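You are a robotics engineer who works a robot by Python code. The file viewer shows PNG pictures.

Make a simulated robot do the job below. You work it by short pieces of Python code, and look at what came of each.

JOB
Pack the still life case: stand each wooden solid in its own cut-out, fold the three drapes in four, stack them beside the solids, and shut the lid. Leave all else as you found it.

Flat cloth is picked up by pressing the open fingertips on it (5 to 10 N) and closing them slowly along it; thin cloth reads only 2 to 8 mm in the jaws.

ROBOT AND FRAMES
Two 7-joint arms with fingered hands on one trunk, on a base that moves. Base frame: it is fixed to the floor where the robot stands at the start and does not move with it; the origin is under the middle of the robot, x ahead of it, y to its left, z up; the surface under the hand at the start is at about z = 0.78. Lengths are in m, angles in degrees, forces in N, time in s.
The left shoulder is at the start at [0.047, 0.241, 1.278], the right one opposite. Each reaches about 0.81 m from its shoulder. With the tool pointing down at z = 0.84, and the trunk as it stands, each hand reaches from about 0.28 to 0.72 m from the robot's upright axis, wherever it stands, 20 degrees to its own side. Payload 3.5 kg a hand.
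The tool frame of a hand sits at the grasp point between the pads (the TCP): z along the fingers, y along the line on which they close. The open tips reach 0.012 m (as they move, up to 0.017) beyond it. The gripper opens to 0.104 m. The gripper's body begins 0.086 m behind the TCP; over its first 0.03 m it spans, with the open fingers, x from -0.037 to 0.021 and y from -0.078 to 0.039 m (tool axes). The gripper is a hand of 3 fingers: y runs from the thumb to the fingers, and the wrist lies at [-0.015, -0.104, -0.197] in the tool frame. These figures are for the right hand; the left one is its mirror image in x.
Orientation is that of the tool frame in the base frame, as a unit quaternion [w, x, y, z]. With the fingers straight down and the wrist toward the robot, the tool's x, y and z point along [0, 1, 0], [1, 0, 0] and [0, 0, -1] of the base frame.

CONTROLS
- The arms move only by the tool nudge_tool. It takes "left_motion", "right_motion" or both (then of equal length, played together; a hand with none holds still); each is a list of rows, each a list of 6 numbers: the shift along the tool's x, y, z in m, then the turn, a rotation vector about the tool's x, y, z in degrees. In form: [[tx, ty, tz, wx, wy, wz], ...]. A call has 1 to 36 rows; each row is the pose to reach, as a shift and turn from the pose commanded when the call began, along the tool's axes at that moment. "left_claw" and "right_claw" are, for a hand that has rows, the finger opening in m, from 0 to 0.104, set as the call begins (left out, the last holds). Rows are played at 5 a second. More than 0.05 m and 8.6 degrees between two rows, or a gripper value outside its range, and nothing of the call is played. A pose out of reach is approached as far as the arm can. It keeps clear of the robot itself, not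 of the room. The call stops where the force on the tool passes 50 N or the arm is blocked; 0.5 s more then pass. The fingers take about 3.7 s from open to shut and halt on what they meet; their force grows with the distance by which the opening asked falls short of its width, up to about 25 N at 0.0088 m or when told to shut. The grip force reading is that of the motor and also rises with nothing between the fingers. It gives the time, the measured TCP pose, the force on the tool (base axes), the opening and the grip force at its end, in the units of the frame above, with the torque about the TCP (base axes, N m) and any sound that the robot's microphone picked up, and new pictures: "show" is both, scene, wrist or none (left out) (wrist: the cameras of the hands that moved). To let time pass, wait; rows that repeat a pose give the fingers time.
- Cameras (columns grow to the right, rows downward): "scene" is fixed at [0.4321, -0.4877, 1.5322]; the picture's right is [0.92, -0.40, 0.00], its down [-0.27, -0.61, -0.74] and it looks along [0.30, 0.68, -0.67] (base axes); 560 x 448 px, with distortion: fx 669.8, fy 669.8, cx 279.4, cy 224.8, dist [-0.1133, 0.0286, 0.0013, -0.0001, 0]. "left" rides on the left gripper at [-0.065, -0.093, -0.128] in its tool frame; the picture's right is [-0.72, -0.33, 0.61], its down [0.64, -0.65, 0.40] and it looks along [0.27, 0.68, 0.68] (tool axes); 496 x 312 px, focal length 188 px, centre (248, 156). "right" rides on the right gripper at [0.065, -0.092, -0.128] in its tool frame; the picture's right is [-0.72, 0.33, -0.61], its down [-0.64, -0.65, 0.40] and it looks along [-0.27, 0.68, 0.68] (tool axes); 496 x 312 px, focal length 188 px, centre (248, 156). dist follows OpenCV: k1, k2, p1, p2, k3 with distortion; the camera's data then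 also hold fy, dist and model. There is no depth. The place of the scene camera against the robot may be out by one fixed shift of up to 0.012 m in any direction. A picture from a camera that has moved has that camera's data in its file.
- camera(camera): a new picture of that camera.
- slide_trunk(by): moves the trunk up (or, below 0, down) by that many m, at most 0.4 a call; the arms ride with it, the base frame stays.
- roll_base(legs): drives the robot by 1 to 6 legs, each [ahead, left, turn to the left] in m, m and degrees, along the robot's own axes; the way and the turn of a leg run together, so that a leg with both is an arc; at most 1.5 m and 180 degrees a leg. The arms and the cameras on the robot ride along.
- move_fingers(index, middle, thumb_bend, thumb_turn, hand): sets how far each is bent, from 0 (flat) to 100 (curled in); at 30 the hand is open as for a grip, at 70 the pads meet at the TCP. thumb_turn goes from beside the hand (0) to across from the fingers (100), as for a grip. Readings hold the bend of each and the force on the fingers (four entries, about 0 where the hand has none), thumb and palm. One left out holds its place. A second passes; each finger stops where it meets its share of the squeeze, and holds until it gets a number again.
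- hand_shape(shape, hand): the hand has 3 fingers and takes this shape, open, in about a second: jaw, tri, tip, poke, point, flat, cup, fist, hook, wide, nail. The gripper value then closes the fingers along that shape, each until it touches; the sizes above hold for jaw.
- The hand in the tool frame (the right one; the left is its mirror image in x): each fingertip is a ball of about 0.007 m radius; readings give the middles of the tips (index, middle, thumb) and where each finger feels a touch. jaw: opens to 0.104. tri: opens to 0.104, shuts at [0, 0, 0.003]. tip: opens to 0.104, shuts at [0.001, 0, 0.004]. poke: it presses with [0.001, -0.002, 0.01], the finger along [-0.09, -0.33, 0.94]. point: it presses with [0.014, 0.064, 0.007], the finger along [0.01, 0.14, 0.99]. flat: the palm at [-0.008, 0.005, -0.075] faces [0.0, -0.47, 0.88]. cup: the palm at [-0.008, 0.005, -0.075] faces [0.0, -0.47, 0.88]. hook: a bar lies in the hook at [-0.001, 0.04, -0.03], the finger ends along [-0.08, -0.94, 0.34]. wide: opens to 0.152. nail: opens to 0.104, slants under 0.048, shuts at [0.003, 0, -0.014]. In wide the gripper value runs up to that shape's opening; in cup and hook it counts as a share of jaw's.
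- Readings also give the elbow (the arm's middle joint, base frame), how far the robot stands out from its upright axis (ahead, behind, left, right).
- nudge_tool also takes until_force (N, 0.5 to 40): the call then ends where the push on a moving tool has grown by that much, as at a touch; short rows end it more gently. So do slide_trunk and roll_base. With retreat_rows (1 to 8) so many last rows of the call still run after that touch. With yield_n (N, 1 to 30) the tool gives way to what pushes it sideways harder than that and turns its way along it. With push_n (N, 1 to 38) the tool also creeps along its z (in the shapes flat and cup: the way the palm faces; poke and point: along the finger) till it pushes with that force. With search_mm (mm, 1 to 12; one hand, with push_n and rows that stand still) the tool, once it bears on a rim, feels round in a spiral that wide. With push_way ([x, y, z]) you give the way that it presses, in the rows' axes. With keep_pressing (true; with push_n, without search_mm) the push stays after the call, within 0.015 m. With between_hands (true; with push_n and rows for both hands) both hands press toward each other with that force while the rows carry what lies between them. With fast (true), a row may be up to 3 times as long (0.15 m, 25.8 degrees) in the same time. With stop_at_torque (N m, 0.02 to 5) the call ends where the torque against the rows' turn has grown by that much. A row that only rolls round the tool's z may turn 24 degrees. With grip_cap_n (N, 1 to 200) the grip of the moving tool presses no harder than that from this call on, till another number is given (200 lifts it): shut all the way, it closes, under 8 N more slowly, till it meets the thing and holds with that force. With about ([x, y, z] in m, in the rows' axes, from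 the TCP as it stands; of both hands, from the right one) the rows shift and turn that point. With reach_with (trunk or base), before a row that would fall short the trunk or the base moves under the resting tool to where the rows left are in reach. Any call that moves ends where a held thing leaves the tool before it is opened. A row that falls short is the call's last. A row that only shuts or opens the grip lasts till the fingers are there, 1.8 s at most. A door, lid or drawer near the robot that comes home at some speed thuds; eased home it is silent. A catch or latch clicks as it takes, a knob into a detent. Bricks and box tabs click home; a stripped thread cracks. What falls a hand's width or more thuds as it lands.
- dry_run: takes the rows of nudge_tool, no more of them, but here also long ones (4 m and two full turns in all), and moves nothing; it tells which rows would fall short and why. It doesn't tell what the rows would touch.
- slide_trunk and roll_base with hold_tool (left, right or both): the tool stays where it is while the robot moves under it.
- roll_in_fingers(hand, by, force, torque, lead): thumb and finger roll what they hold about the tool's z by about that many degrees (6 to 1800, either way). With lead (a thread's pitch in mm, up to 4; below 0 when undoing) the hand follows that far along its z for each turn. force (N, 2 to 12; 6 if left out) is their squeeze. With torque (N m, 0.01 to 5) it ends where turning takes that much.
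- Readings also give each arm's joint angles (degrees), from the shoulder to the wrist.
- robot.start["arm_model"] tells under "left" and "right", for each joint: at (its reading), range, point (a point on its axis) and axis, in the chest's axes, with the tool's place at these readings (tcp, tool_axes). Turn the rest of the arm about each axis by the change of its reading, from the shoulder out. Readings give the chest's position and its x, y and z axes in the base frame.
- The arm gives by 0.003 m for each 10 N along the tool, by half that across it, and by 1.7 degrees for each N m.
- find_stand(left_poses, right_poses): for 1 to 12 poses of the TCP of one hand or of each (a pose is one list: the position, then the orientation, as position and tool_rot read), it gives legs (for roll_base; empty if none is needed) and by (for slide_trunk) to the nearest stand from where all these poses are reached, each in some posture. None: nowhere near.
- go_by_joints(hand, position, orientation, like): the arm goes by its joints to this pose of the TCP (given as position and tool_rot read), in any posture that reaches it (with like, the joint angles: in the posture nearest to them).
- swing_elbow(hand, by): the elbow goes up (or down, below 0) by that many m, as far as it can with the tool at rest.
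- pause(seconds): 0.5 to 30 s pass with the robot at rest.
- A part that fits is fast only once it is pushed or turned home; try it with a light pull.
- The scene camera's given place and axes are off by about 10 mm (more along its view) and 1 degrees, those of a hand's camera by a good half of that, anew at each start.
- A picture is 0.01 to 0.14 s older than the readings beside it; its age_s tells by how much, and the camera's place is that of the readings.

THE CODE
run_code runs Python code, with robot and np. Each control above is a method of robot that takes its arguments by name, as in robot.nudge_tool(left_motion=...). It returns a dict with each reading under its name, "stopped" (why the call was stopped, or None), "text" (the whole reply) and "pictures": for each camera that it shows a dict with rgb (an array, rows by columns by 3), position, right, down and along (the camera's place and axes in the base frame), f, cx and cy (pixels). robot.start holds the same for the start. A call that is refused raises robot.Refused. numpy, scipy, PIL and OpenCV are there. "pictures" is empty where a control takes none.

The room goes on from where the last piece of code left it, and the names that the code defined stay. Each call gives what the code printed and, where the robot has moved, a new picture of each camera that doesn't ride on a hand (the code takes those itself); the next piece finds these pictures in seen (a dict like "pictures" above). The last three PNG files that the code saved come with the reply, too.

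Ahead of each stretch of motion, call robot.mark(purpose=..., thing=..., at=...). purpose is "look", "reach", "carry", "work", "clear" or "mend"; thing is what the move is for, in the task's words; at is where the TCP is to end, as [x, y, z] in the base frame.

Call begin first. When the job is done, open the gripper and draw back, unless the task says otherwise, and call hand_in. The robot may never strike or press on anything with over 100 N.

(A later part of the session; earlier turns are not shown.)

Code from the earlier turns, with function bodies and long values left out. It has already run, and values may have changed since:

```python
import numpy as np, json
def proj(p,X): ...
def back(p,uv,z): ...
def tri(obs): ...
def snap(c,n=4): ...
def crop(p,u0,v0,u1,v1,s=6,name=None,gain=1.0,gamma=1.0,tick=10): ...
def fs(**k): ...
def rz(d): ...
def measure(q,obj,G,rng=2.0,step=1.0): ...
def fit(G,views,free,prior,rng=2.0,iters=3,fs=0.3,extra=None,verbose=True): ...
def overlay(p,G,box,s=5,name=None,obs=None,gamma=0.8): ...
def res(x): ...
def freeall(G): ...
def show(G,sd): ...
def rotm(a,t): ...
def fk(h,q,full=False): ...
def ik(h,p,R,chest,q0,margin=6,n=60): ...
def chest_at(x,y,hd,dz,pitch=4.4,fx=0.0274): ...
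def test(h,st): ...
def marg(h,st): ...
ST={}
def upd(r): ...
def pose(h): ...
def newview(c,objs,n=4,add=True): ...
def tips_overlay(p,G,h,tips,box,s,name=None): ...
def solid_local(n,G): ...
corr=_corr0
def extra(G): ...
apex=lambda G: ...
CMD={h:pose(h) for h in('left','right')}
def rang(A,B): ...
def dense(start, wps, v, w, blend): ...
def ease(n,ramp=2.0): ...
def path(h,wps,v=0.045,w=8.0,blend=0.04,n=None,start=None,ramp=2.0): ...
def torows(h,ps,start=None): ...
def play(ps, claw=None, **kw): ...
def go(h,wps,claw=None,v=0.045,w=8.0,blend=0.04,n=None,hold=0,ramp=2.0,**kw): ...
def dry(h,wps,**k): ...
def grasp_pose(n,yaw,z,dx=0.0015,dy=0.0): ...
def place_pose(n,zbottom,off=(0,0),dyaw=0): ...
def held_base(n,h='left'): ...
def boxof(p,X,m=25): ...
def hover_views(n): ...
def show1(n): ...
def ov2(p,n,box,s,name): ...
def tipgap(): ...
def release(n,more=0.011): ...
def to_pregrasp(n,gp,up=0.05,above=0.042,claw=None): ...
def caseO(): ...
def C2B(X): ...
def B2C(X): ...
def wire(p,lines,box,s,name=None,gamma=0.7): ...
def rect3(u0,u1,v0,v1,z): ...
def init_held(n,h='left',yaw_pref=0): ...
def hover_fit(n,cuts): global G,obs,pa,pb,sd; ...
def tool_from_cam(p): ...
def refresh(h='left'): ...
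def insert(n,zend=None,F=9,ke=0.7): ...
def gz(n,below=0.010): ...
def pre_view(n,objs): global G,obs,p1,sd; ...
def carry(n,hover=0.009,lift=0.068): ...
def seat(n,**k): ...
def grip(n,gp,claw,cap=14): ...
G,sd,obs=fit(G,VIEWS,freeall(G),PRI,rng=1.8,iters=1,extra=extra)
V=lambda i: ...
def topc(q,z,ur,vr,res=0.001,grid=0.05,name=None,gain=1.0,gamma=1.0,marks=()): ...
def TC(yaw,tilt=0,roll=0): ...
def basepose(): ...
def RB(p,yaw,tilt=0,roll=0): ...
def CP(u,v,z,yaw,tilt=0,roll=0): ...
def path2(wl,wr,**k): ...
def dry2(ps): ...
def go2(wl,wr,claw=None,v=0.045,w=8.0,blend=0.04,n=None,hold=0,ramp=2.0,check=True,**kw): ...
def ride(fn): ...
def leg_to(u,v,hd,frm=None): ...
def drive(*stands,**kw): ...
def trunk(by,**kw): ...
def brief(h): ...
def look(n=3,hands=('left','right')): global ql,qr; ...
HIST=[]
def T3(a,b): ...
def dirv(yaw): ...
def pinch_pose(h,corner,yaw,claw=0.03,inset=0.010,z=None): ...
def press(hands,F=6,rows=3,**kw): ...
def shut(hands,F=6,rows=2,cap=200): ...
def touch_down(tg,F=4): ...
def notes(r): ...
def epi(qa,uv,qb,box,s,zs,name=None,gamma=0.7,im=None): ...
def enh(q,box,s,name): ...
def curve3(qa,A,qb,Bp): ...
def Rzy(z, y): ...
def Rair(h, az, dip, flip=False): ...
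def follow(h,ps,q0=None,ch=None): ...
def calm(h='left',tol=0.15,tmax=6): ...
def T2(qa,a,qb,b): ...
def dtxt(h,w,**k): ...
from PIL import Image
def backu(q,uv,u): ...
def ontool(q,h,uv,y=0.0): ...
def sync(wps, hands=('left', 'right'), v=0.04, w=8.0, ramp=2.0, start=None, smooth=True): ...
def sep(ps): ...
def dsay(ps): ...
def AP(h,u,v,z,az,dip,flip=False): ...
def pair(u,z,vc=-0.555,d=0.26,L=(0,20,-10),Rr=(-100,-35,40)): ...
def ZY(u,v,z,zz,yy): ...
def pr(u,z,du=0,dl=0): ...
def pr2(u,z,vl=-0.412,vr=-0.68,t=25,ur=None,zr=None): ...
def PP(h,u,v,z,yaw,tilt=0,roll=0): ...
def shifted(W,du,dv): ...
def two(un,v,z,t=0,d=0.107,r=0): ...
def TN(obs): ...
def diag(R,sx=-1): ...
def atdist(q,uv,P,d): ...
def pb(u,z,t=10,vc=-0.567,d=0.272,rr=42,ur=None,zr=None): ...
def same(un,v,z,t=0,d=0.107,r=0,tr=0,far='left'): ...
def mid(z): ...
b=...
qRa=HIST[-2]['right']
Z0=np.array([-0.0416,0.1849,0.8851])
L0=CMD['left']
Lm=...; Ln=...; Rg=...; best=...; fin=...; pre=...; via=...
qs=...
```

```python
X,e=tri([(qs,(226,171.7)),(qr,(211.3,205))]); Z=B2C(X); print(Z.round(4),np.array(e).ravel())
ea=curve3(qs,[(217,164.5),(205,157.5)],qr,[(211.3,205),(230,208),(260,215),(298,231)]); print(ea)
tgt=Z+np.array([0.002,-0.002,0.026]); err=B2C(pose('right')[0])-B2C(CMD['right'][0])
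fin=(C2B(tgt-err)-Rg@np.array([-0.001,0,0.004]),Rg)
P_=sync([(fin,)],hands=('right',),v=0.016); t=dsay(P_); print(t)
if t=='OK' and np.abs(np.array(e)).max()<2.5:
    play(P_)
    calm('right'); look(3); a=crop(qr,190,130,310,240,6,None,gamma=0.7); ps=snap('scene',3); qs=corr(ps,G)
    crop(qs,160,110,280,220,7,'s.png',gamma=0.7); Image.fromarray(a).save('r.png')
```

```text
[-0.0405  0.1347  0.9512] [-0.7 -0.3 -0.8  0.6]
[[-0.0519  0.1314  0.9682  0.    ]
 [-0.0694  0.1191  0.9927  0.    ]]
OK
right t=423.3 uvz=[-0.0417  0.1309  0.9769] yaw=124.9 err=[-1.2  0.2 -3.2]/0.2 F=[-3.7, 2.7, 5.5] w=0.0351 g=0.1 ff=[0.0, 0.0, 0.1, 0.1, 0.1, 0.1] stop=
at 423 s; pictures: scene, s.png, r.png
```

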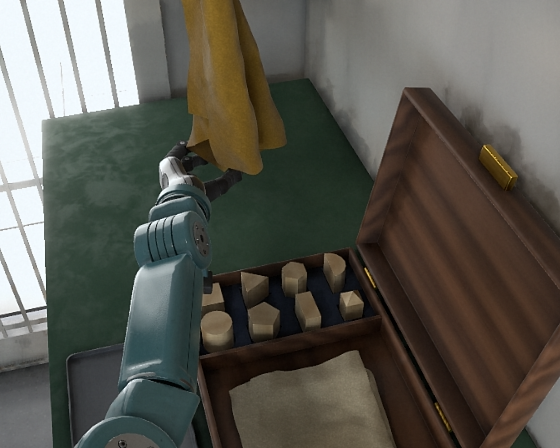

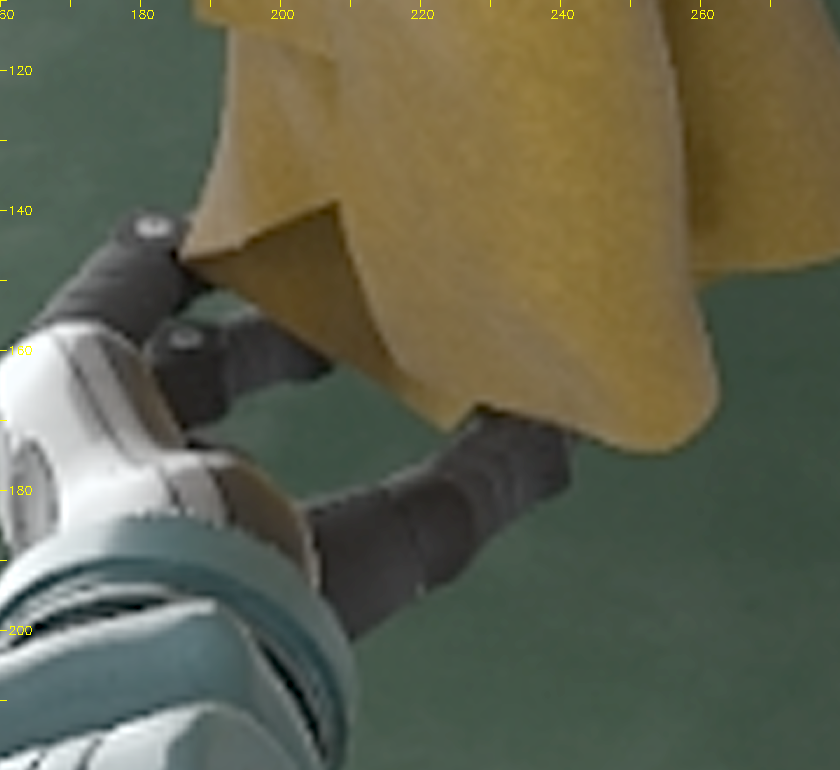

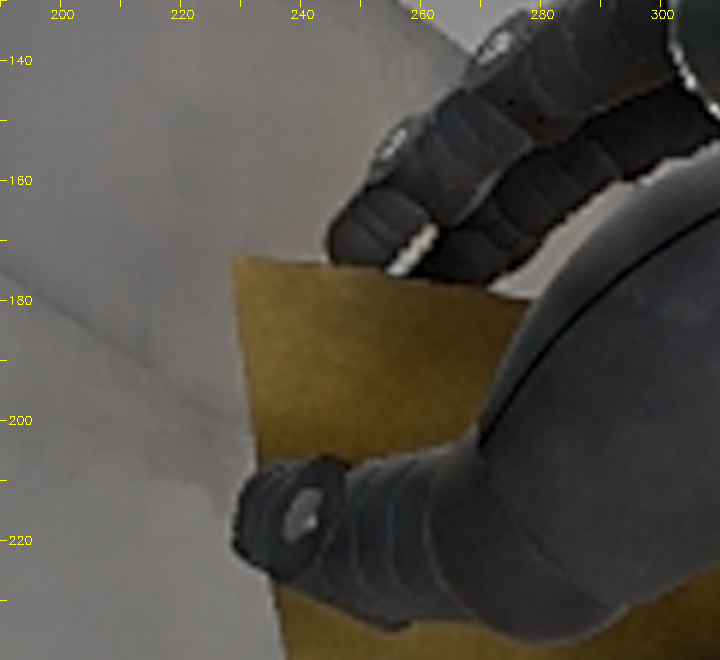

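```python
robot.mark(purpose='work',thing='yellow drape',at=CMD['right'][0].tolist())
play({'right':[CMD['right']]},{'right':0.0},grip_cap_n=9)
if ST['right_width']>0.004: play({'right':[CMD['right']]},{'right':0.0},grip_cap_n=9)
look(3); crop(qr,190,130,310,240,6,'r.png',gamma=0.7); print(ST['right_fingertips'])
for Rr in((-120,-22,55),(-110,-20,55),(-135,-25,45)):
    W=[(CP(-0.075,0.075,1.28,55,32,-15),AP('right',-0.05,0.0,1.04,48,28,True)),
       (CP(-0.085,0.02,1.24,15,35,-15),CP(-0.05,-0.155,1.15,-185,-48,0)),
       (CP(-0.085,-0.07,1.20,-25,35,-18),CP(-0.045,-0.29,1.228,*Rr))]
    P_=sync(W,v=0.033); t=dsay(P_); print(Rr,len(P_['left']),sep(P_).max(),t,B2C(C2B([0,0,0])-W[-1][1][1][:,0]).round(2))
    if t=='OK': break
```

```text
right t=425.0 uvz=[-0.0418  0.1308  0.9767] yaw=124.9 err=[-1.3  0.1 -3.4]/0.2 F=[-3.9, 3.0, 5.7] w=0.0000 g=3.5 ff=[0.0, 0.0, 0.1, 0.0, 0.0, 0.0] stop=
[[0.0068, 0.0016, 0.0036], [-0.0108, 0.0022, 0.0046], [0.0007, -0.0108, 0.0048]]
(-120, -22, 55) 24 0.319 OK [-0.34  0.55 -0.76]
at 426 s; pictures: scene, r.png
```

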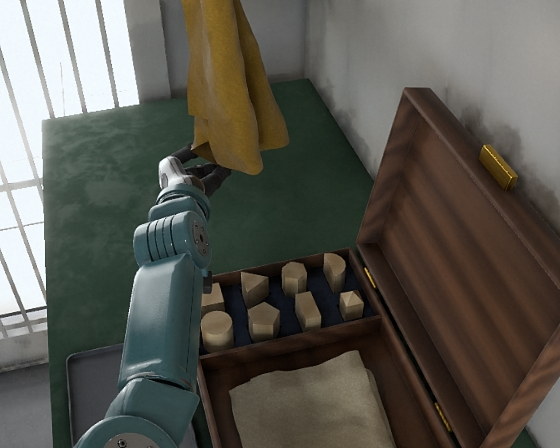

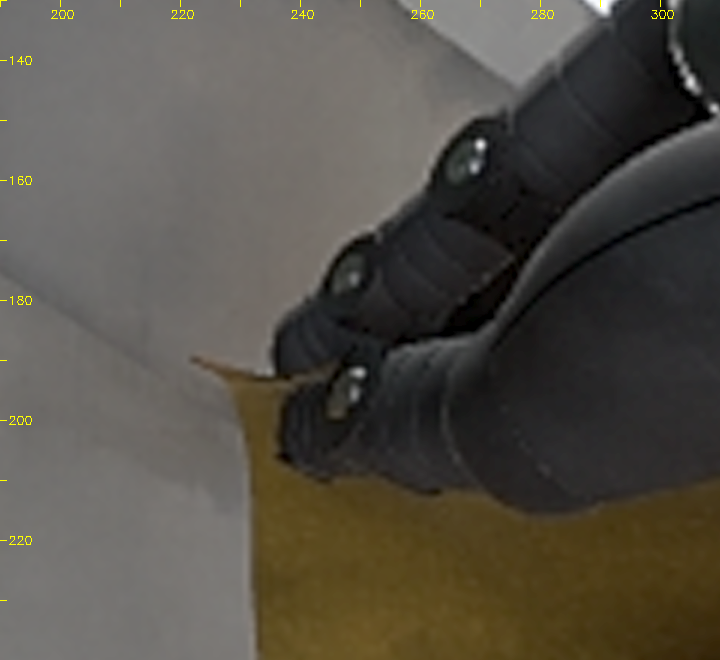

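```python
refresh(); print(ST['right_grasp_force'],ST['right_fingertips'])
if ST['right_grasp_force']>6:
    robot.mark(purpose='carry',thing='yellow drape',at=C2B([-0.125,-0.68,1.228]).tolist())
    r=play(P_)
    look(2); ps=snap('scene',2)
    crop(ql,0,0,496,312,2.4,'l.png',tick=50,gamma=0.8)
    crop(qr,0,0,496,312,2.4,'r.png',tick=50,gamma=0.8)
```

```text
3.5 [[0.0068, 0.0016, 0.0036], [-0.0108, 0.0022, 0.0046], [0.0007, -0.0108, 0.0048]]
at 426 s; pictures: none, as the robot has not moved
```

```python
upd(robot.pause(seconds=0.5)); brief('right'); print(ST['right_fingertips'])
if ST['right_grasp_force']>6:
    robot.mark(purpose='carry',thing='yellow drape',at=C2B([-0.125,-0.68,1.228]).tolist())
    r=play(P_)
    look(2); ps=snap('scene',2)
    crop(ql,0,0,496,312,2.4,'l.png',tick=50,gamma=0.8)
    crop(qr,0,0,496,312,2.4,'r.png',tick=50,gamma=0.8)
```

```text
right t=426.1 uvz=[-0.0418  0.1309  0.9768] yaw=124.9 err=[-1.3  0.2 -3.3]/0.2 F=[-3.8, 2.5, 5.6] w=0.0000 g=9.2 ff=[0.0, 0.0, 0.0, 0.0, 0.0, 0.1] stop=
[[0.0062, -0.0016, 0.0024], [-0.0113, 0.0014, 0.0042], [-0.0011, -0.0094, 0.0036]]
left t=431.8 uvz=[-0.0852 -0.0719  1.1968] yaw=-25.4 err=[-0.4 -1.8 -3.2]/0.4 F=[0.6, 0.4, -0.3] w=0.0000 g=9.8 ff=[0.0, 0.0, 0.0, 0.0, 0.1, 0.1] stop=
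right t=431.8 uvz=[-0.0447 -0.2902  1.2249] yaw=-120.1 err=[ 0.2 -0.2 -3.1]/0.2 F=[-2.2, -0.1, 4.1] w=0.0000 g=8.9 ff=[0.0, 0.0, 0.0, 0.1, 0.1, 0.0] stop=
at 432 s; pictures: scene, l.png, r.png
```

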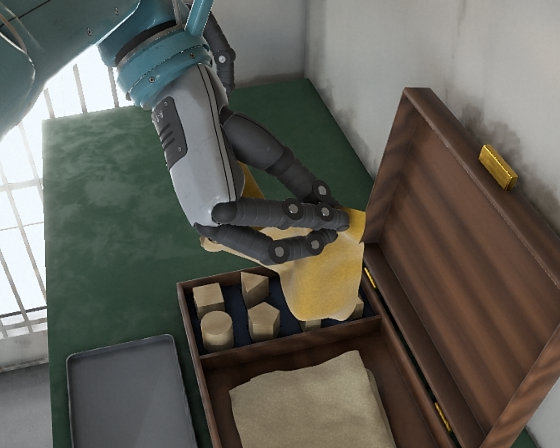

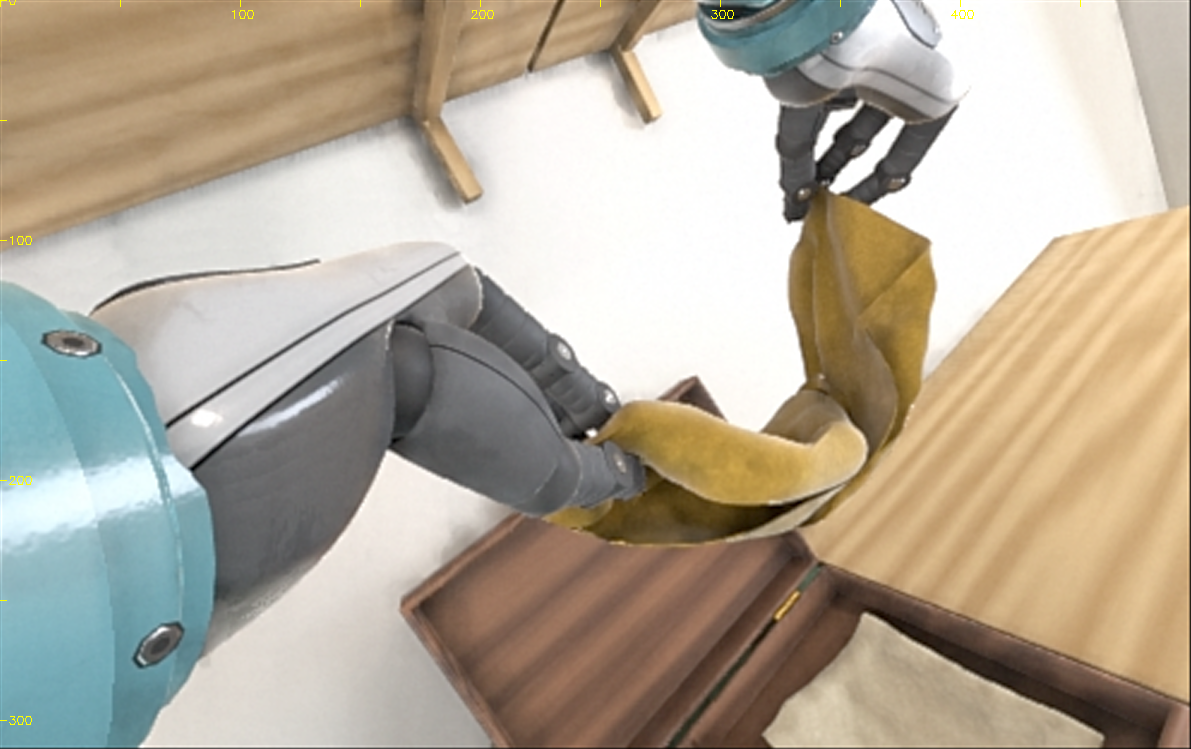

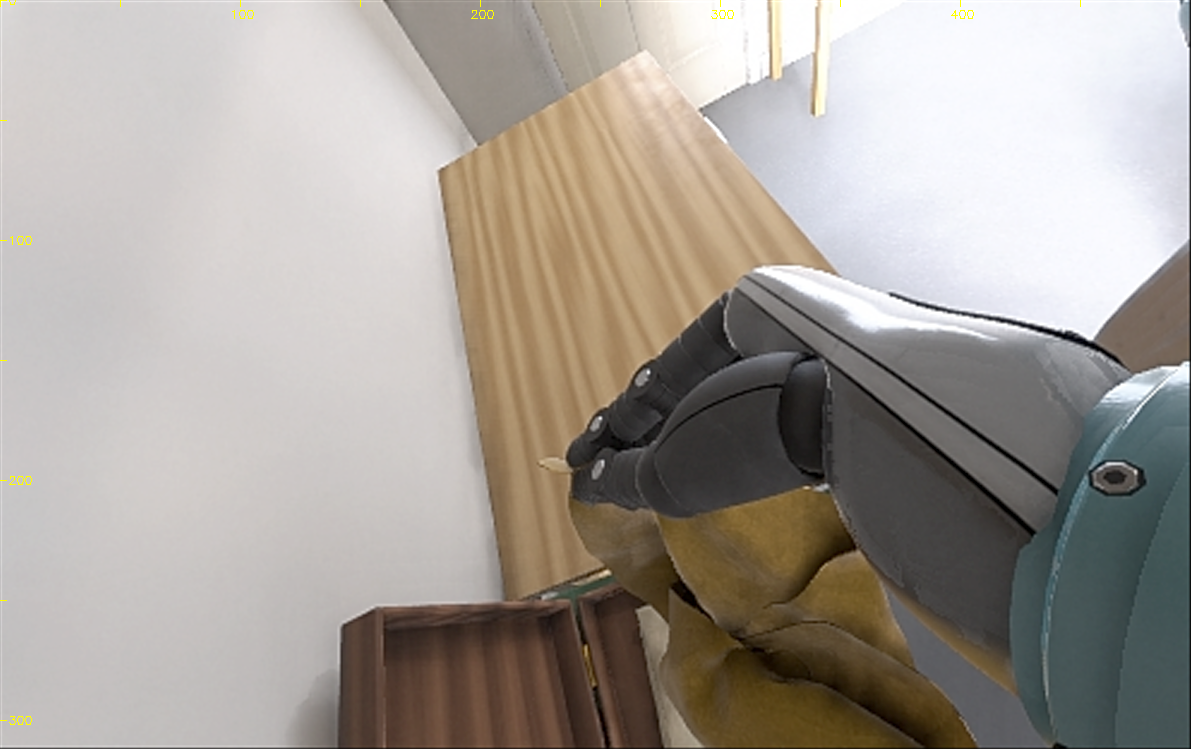

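```python
import inspect
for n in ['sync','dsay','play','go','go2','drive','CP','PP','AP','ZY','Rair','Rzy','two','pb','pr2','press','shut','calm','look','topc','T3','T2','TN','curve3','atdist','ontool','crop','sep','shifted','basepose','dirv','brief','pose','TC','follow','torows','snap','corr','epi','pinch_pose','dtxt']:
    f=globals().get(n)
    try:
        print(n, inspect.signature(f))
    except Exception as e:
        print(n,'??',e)
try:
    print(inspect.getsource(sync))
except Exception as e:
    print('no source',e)
qs=corr(snap('scene','s_a'),G)
ql,qr=look('a0')
print(brief(ST) if 'brief' in globals() else '')
```

```text
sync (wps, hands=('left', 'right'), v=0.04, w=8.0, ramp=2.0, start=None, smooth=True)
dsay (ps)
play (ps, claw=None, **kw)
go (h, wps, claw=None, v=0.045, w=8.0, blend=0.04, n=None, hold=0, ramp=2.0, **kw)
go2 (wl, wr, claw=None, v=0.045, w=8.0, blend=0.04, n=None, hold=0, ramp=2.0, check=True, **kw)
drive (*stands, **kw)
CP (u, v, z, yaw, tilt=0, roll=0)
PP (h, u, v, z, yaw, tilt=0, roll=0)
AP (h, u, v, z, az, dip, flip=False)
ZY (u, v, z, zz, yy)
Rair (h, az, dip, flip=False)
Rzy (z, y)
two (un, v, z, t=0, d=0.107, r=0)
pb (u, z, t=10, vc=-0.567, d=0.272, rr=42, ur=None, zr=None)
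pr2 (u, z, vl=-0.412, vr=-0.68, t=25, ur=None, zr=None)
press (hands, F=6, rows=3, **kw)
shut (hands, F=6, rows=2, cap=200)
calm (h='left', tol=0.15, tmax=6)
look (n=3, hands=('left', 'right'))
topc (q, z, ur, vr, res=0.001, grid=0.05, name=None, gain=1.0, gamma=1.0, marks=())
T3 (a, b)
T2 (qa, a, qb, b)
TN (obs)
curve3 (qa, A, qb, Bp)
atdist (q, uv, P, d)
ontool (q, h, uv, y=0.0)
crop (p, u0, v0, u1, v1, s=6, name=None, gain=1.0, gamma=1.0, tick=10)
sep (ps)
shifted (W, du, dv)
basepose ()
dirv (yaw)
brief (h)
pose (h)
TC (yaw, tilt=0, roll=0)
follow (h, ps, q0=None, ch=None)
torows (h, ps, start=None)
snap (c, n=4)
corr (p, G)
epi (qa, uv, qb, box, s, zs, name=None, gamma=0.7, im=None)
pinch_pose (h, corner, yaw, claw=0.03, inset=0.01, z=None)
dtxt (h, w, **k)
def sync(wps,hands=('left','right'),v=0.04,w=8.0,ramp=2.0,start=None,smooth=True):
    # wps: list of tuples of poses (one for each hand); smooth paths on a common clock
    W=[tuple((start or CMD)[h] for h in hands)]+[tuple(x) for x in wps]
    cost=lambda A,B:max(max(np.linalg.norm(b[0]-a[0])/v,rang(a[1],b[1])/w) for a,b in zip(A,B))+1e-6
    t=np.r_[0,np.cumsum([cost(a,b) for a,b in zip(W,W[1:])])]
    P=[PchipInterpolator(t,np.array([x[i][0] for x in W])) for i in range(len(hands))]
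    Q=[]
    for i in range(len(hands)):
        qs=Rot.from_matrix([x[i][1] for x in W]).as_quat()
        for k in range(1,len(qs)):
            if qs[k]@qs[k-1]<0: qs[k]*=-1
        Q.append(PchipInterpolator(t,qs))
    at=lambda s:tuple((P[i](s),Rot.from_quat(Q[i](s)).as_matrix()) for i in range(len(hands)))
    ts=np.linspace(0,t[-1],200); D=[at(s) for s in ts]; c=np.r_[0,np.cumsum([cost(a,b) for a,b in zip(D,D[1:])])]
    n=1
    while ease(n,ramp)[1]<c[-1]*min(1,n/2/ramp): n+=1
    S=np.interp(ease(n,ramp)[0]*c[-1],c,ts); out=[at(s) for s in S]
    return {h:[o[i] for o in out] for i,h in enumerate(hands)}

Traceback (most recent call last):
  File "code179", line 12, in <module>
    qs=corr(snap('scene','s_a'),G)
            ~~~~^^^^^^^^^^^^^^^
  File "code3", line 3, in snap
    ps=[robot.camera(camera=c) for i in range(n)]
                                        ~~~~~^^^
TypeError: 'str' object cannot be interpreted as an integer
at 432 s; pictures: none, as the robot has not moved
```

```python
qs=corr(snap('scene',3),G)
ql,qr=look(3)
from PIL import Image
Image.fromarray(np.clip(qs['rgb'],0,255).astype(np.uint8)).resize((1120,896)).save('s.png')
print(brief('left'));print(brief('right'))
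```

```text
left t=431.8 uvz=[-0.0852 -0.0719  1.1968] yaw=-25.4 err=[-0.4 -1.8 -3.2]/0.4 F=[0.6, 0.4, -0.3] w=0.0000 g=9.8 ff=[0.0, 0.0, 0.0, 0.0, 0.1, 0.1] stop=
None
right t=431.8 uvz=[-0.0447 -0.2902  1.2249] yaw=-120.1 err=[ 0.2 -0.2 -3.1]/0.2 F=[-2.2, -0.1, 4.1] w=0.0000 g=8.9 ff=[0.0, 0.0, 0.0, 0.1, 0.1, 0.0] stop=
None
at 432 s; pictures: s.png
```

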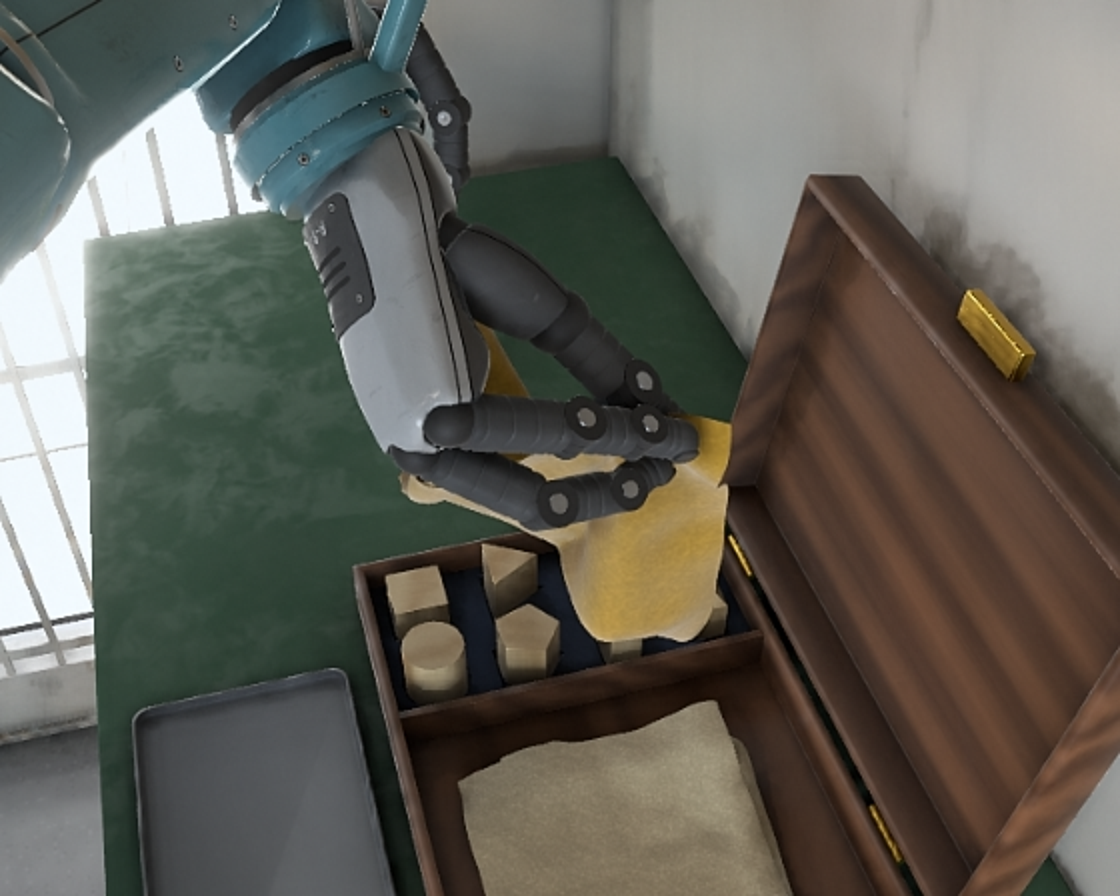

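```python
a=crop(ql,0,0,496,312,2,None,gamma=0.8,tick=20);b=crop(qr,0,0,496,312,2,None,gamma=0.8,tick=20)
Image.fromarray(np.vstack([a,b])).save('lr.png')
print(ST['left_joint angles'] if 'left_joint angles' in ST else [k for k in ST])
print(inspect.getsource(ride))
```

```text
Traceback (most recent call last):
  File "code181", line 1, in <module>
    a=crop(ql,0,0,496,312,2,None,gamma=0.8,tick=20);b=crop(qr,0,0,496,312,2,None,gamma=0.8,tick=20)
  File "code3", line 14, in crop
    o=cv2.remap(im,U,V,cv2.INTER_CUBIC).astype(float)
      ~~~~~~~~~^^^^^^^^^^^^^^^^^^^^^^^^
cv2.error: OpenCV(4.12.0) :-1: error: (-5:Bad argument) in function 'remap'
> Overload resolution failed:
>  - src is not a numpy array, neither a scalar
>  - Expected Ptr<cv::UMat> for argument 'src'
at 432 s; pictures: none, as the robot has not moved
```

```python
_=look(3)
def both(name='lr.png',s=2,gamma=0.8):
    a=crop(ql,0,0,496,312,s,None,gamma=gamma,tick=20);b=crop(qr,0,0,496,312,s,None,gamma=gamma,tick=20)
    Image.fromarray(np.vstack([a,b])).save(name)
both()
print([k for k in ST])
```

```text
['stopped', 'text', 'clock', 'left_position', 'left_tool_rot', 'left_contact_force', 'left_wrist_torque', 'left_width', 'left_grasp_force', 'left_shape', 'left_bend', 'left_finger forces', 'left_fingertips', 'left_joint angles', 'left_elbow', 'right_position', 'right_tool_rot', 'right_contact_force', 'right_wrist_torque', 'right_width', 'right_grasp_force', 'right_shape', 'right_bend', 'right_finger forces', 'right_fingertips', 'right_joint angles', 'right_elbow', 'trunk travel left (down, up)', 'robot x, y, heading', 'stands out', 'chest position', 'chest axes', 'arm_model', "left joints allow a turn about the tool's z of", 'left_mean force', 'left_touch', 'right_mean force', 'stopped in row 4 (left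 hand)', 'stopped in row 6 (left hand)', "right joints allow a turn about the tool's z of", 'stops so far', 'stopped in row 2 (left hand)', 'right hand out of reach, approached as far as the arm can']
at 432 s; pictures: lr.png
```

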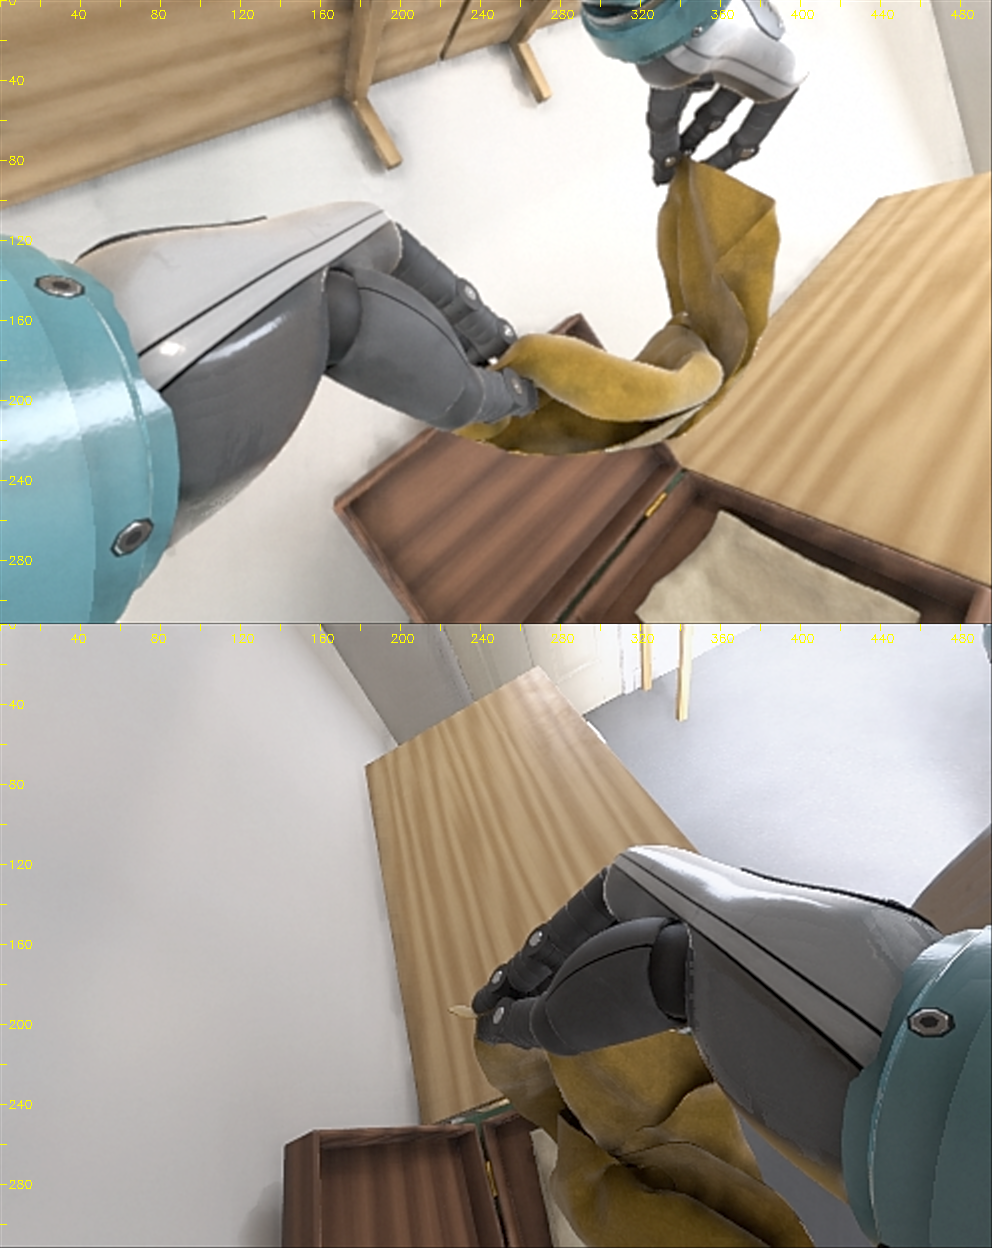

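```python
cam=np.array([-0.169,-0.604,1.531])
for h in('left','right'):
    p,R=pose(h); sx=-1 if h=='left' else 1
    pts={'wrist':p+R@np.array([-0.015*sx,-0.104,-0.197]),'cam':p+R@np.array([0.065*sx,-0.092,-0.128]),'elbow':np.array(ST[h+'_elbow'])}
    for k,x in pts.items():
        c=B2C(x); print(h,k,c.round(3),min(np.linalg.norm(c+t*np.array([-0.083,-0.392,0])-cam) for t in np.linspace(0,1,30)).round(3))
print(ST['left_joint angles'],ST['right_joint angles'],ST['stands out'],ST['trunk travel left (down, up)'])
print(rz(-G['cyaw'])@pose('right')[1])
print(rz(-G['cyaw'])@pose('left')[1])
```

```text
left wrist [-0.225  0.077  1.287] 0.403
left cam [-0.237 -0.025  1.26 ] 0.362
left elbow [-0.351  0.326  1.254] 0.66
right wrist [-0.162 -0.154  1.357] 0.198
right cam [-0.084 -0.223  1.377] 0.154
right elbow [-0.29  -0.402  1.384] 0.218
[135.9, 60.9, -101.9, 130.5, 62.5, -34.7, 71.8] [150.1, 4.2, -114.6, 87.1, -77.7, 109.8, 31.7] [0.55, 0.24, 0.56, 0.31] [-0.254, 0.5]
[[ 0.34354854 -0.46563778  0.81557088]
 [-0.55220913 -0.8025964  -0.22561935]
 [ 0.75963114 -0.37285449 -0.53286026]]
[[ 0.56649167  0.73992403  0.36276663]
 [ 0.78551002 -0.35176966 -0.50914842]
 [-0.24912086  0.57338516 -0.78049232]]
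at 432 s; pictures: none, as the robot has not moved
```

```python
robot.mark(purpose='carry',thing='yellow drape',at=[float(x) for x in C2B([-0.128,-0.682,1.225])])
drive((-0.655,-0.56,0))
brief('left');brief('right')
_=look(3); both()
```

```text
base [-0.655 -0.566] 0.3 chest [-0.0016, -0.3736, 1.1609] t 434.7 None
left t=434.7 uvz=[-0.1673 -0.4654  1.1963] yaw=-25.0 err=[-0.4 -1.8 -3.2]/0.4 F=[0.0, -0.5, 0.1] w=0.0000 g=10.4 ff=[0.1, 0.1, 0.0, 0.0, 0.0, 0.0] stop=
right t=434.7 uvz=[-0.1257 -0.6835  1.2248] yaw=-119.4 err=[ 0.2 -0.2 -3.1]/0.2 F=[-1.7, 0.0, 4.0] w=0.0000 g=8.7 ff=[0.0, 0.1, 0.0, 0.0, 0.0, 0.0] stop=
at 435 s; pictures: scene, lr.png
```

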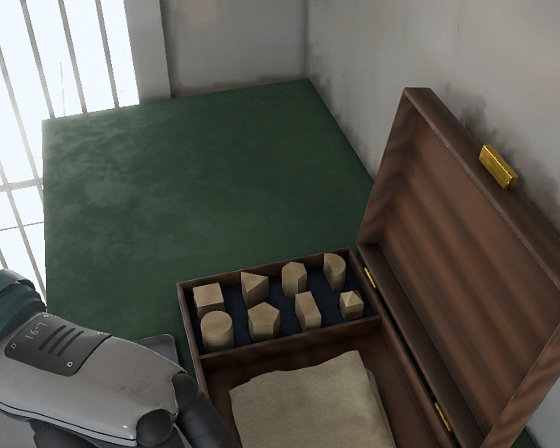

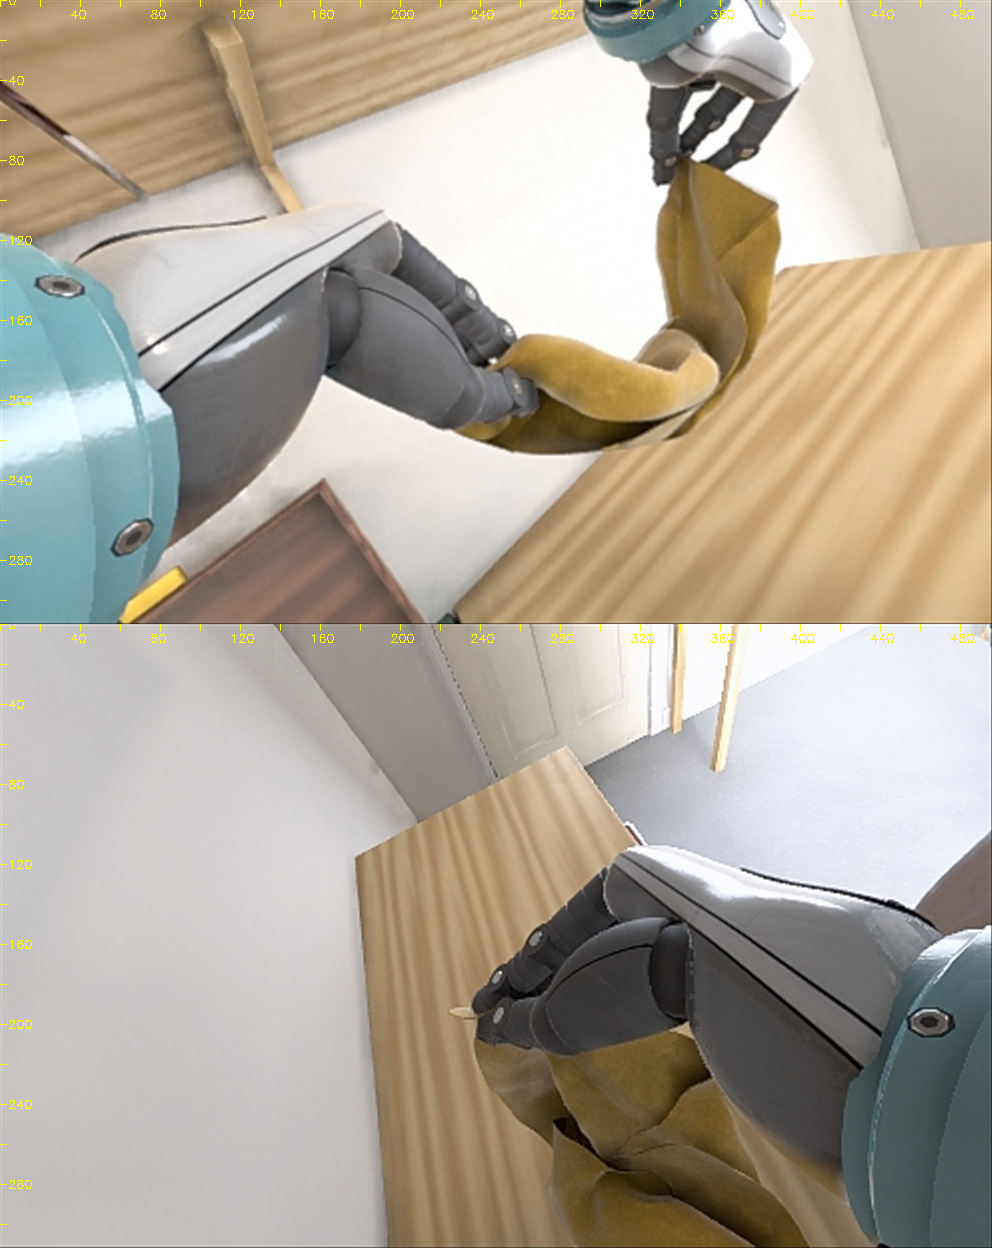

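```python
qs_case=corr(snap('scene',4),G)
R1=CP(-0.11,-0.685,1.228,-120,-22,55); R2=CP(-0.10,-0.685,1.228,-120,-22,55)
W=[(AP('left',-0.155,-0.54,1.10,-62,38),R1),(AP('left',-0.135,-0.615,1.025,-52,25),R2)]
ps=sync(W); print(len(ps['left']),dsay(ps),sep(ps))
```

```text
13 OK [0.225 0.225 0.224 0.221 0.218 0.213 0.207 0.201 0.199 0.2   0.205 0.214
 0.218]
at 435 s; pictures: scene
```

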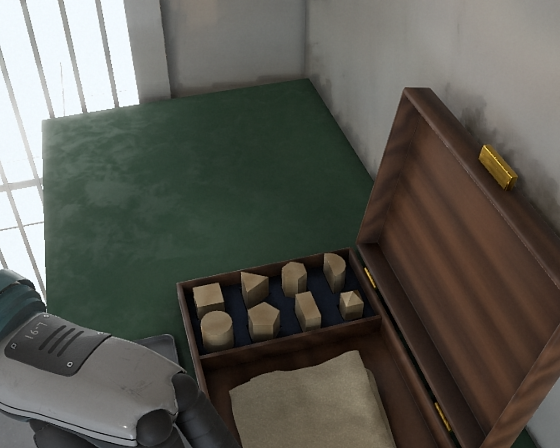

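```python
robot.mark(purpose='work',thing='yellow drape',at=[float(x) for x in W[-1][0][0]])
play(ps)
calm(); _=look(3); both()
```

```text
left t=439.1 uvz=[-0.1359 -0.6165  1.0216] yaw=37.7 err=[-1.1 -1.3 -3.4]/0.5 F=[-0.5, 0.2, -1.0] w=0.0000 g=9.8 ff=[0.0, 0.0, 0.0, 0.1, 0.1, 0.0] stop=
right t=439.1 uvz=[-0.1005 -0.687   1.2249] yaw=-119.9 err=[-0.7 -1.9 -3.1]/0.2 F=[-2.2, 0.0, 3.7] w=0.0000 g=8.6 ff=[0.0, 0.0, 0.0, 0.0, 0.1, 0.0] stop=
at 440 s; pictures: scene, lr.png
```

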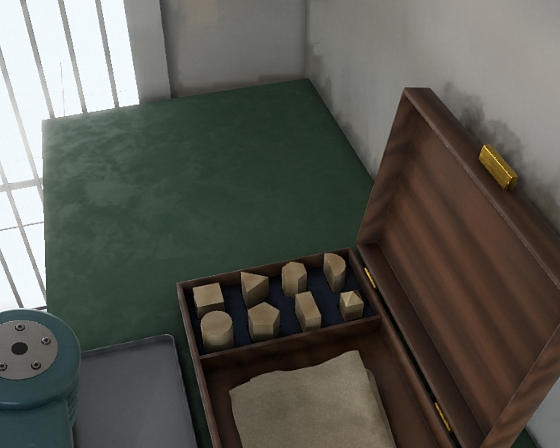

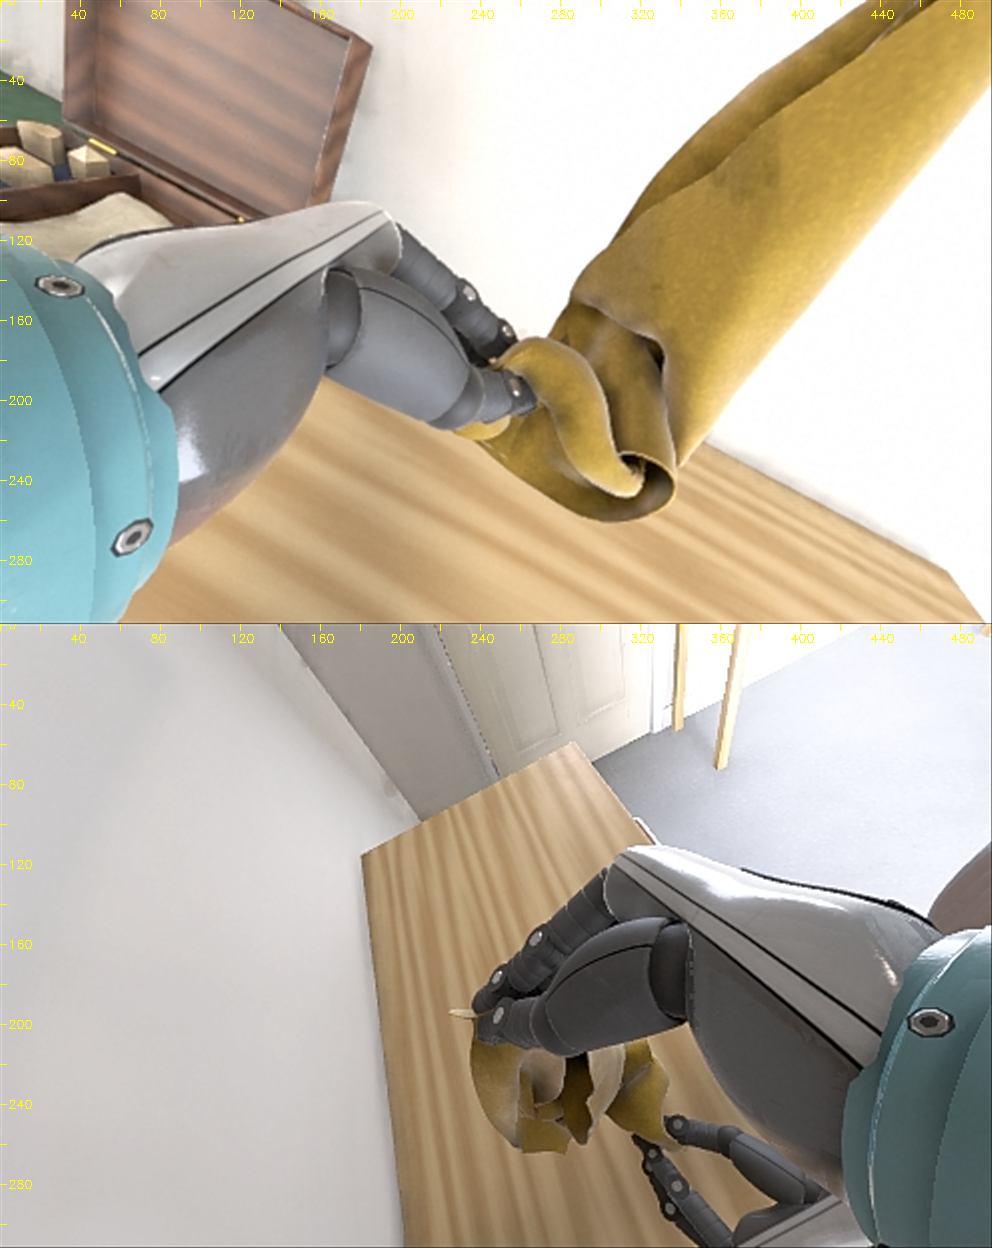

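```python
brief('left');brief('right')
_=look(4)
a=crop(ql,200,100,400,290,5,None,gamma=0.7); b=crop(qr,220,180,380,312,6,None,gamma=0.6)
Image.fromarray(a).save('a.png');Image.fromarray(b).save('b.png')
```

```text
left t=439.1 uvz=[-0.1359 -0.6165  1.0216] yaw=37.7 err=[-1.1 -1.3 -3.4]/0.5 F=[-0.5, 0.2, -1.0] w=0.0000 g=9.8 ff=[0.0, 0.0, 0.0, 0.1, 0.1, 0.0] stop=
right t=439.1 uvz=[-0.1005 -0.687   1.2249] yaw=-119.9 err=[-0.7 -1.9 -3.1]/0.2 F=[-2.2, 0.0, 3.7] w=0.0000 g=8.6 ff=[0.0, 0.0, 0.0, 0.0, 0.1, 0.0] stop=
at 440 s; pictures: a.png, b.png
```

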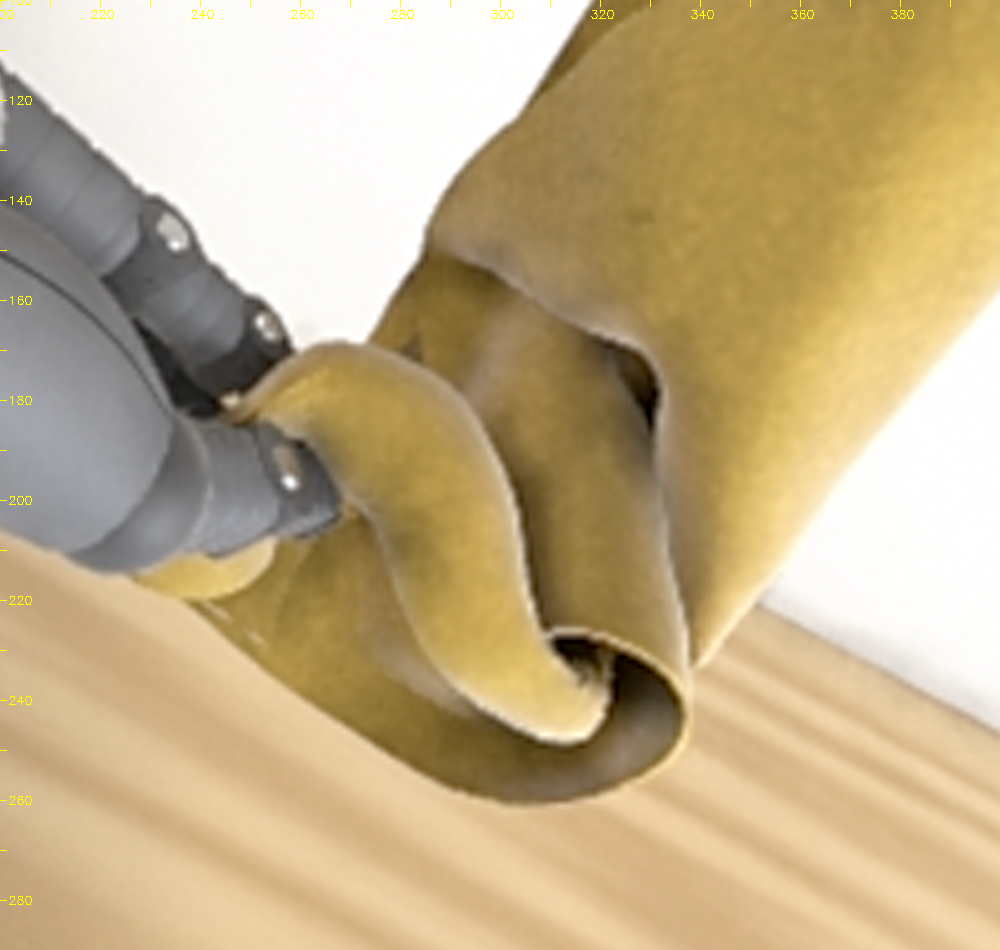

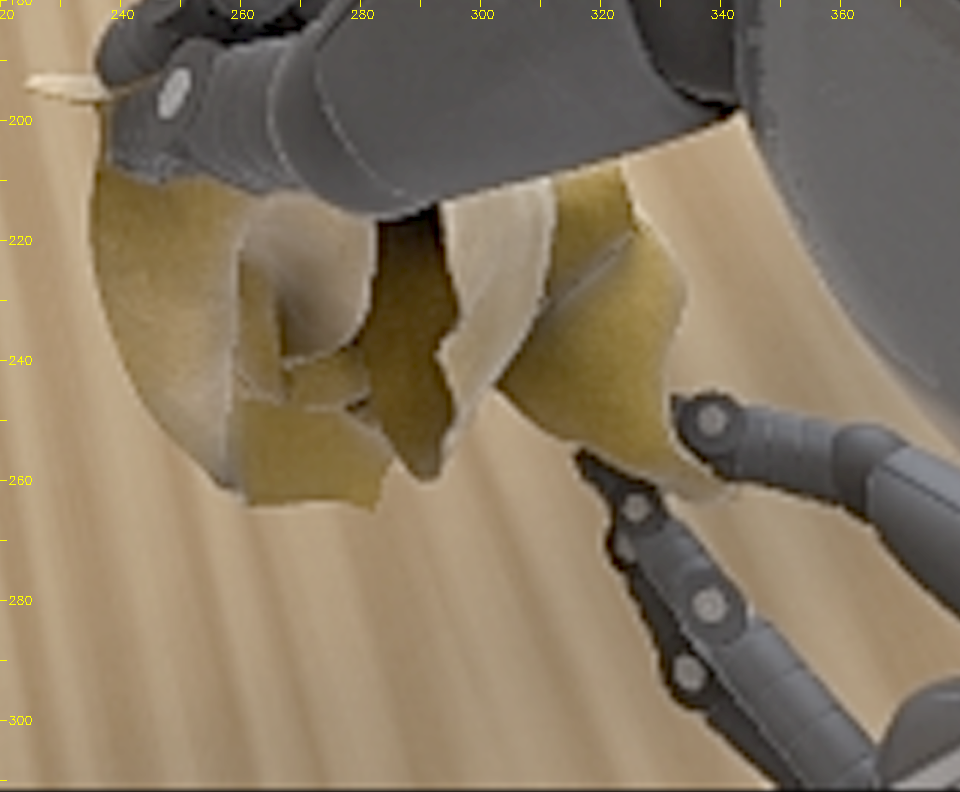

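```python
P0=CMD['left']
ps={'left':[P0,P0]+path('left',[AP('left',-0.16,-0.575,1.02,-52,22),AP('left',-0.172,-0.555,0.99,-50,18)],0.03,8,0.04,None,ramp=2.0)}
print(len(ps['left']),dsay(ps))
if dsay(ps)=='OK':
    robot.mark(purpose='clear',thing='yellow drape',at=[float(x) for x in ps['left'][-1][0]])
    play(ps,{'left':0.036})
    print(calm()); _=look(3); both()
```

```text
7 OK
left t=442.9 uvz=[-0.1722 -0.5565  0.987 ] yaw=39.7 err=[-0.4 -1.4 -3. ]/0.4 F=[0.3, 0.4, -0.7] w=0.0356 g=0.0 ff=[0.1, 0.1, 0.1, 0.0, 0.0, 0.1] stop=
-1
at 447 s; pictures: scene, lr.png
```

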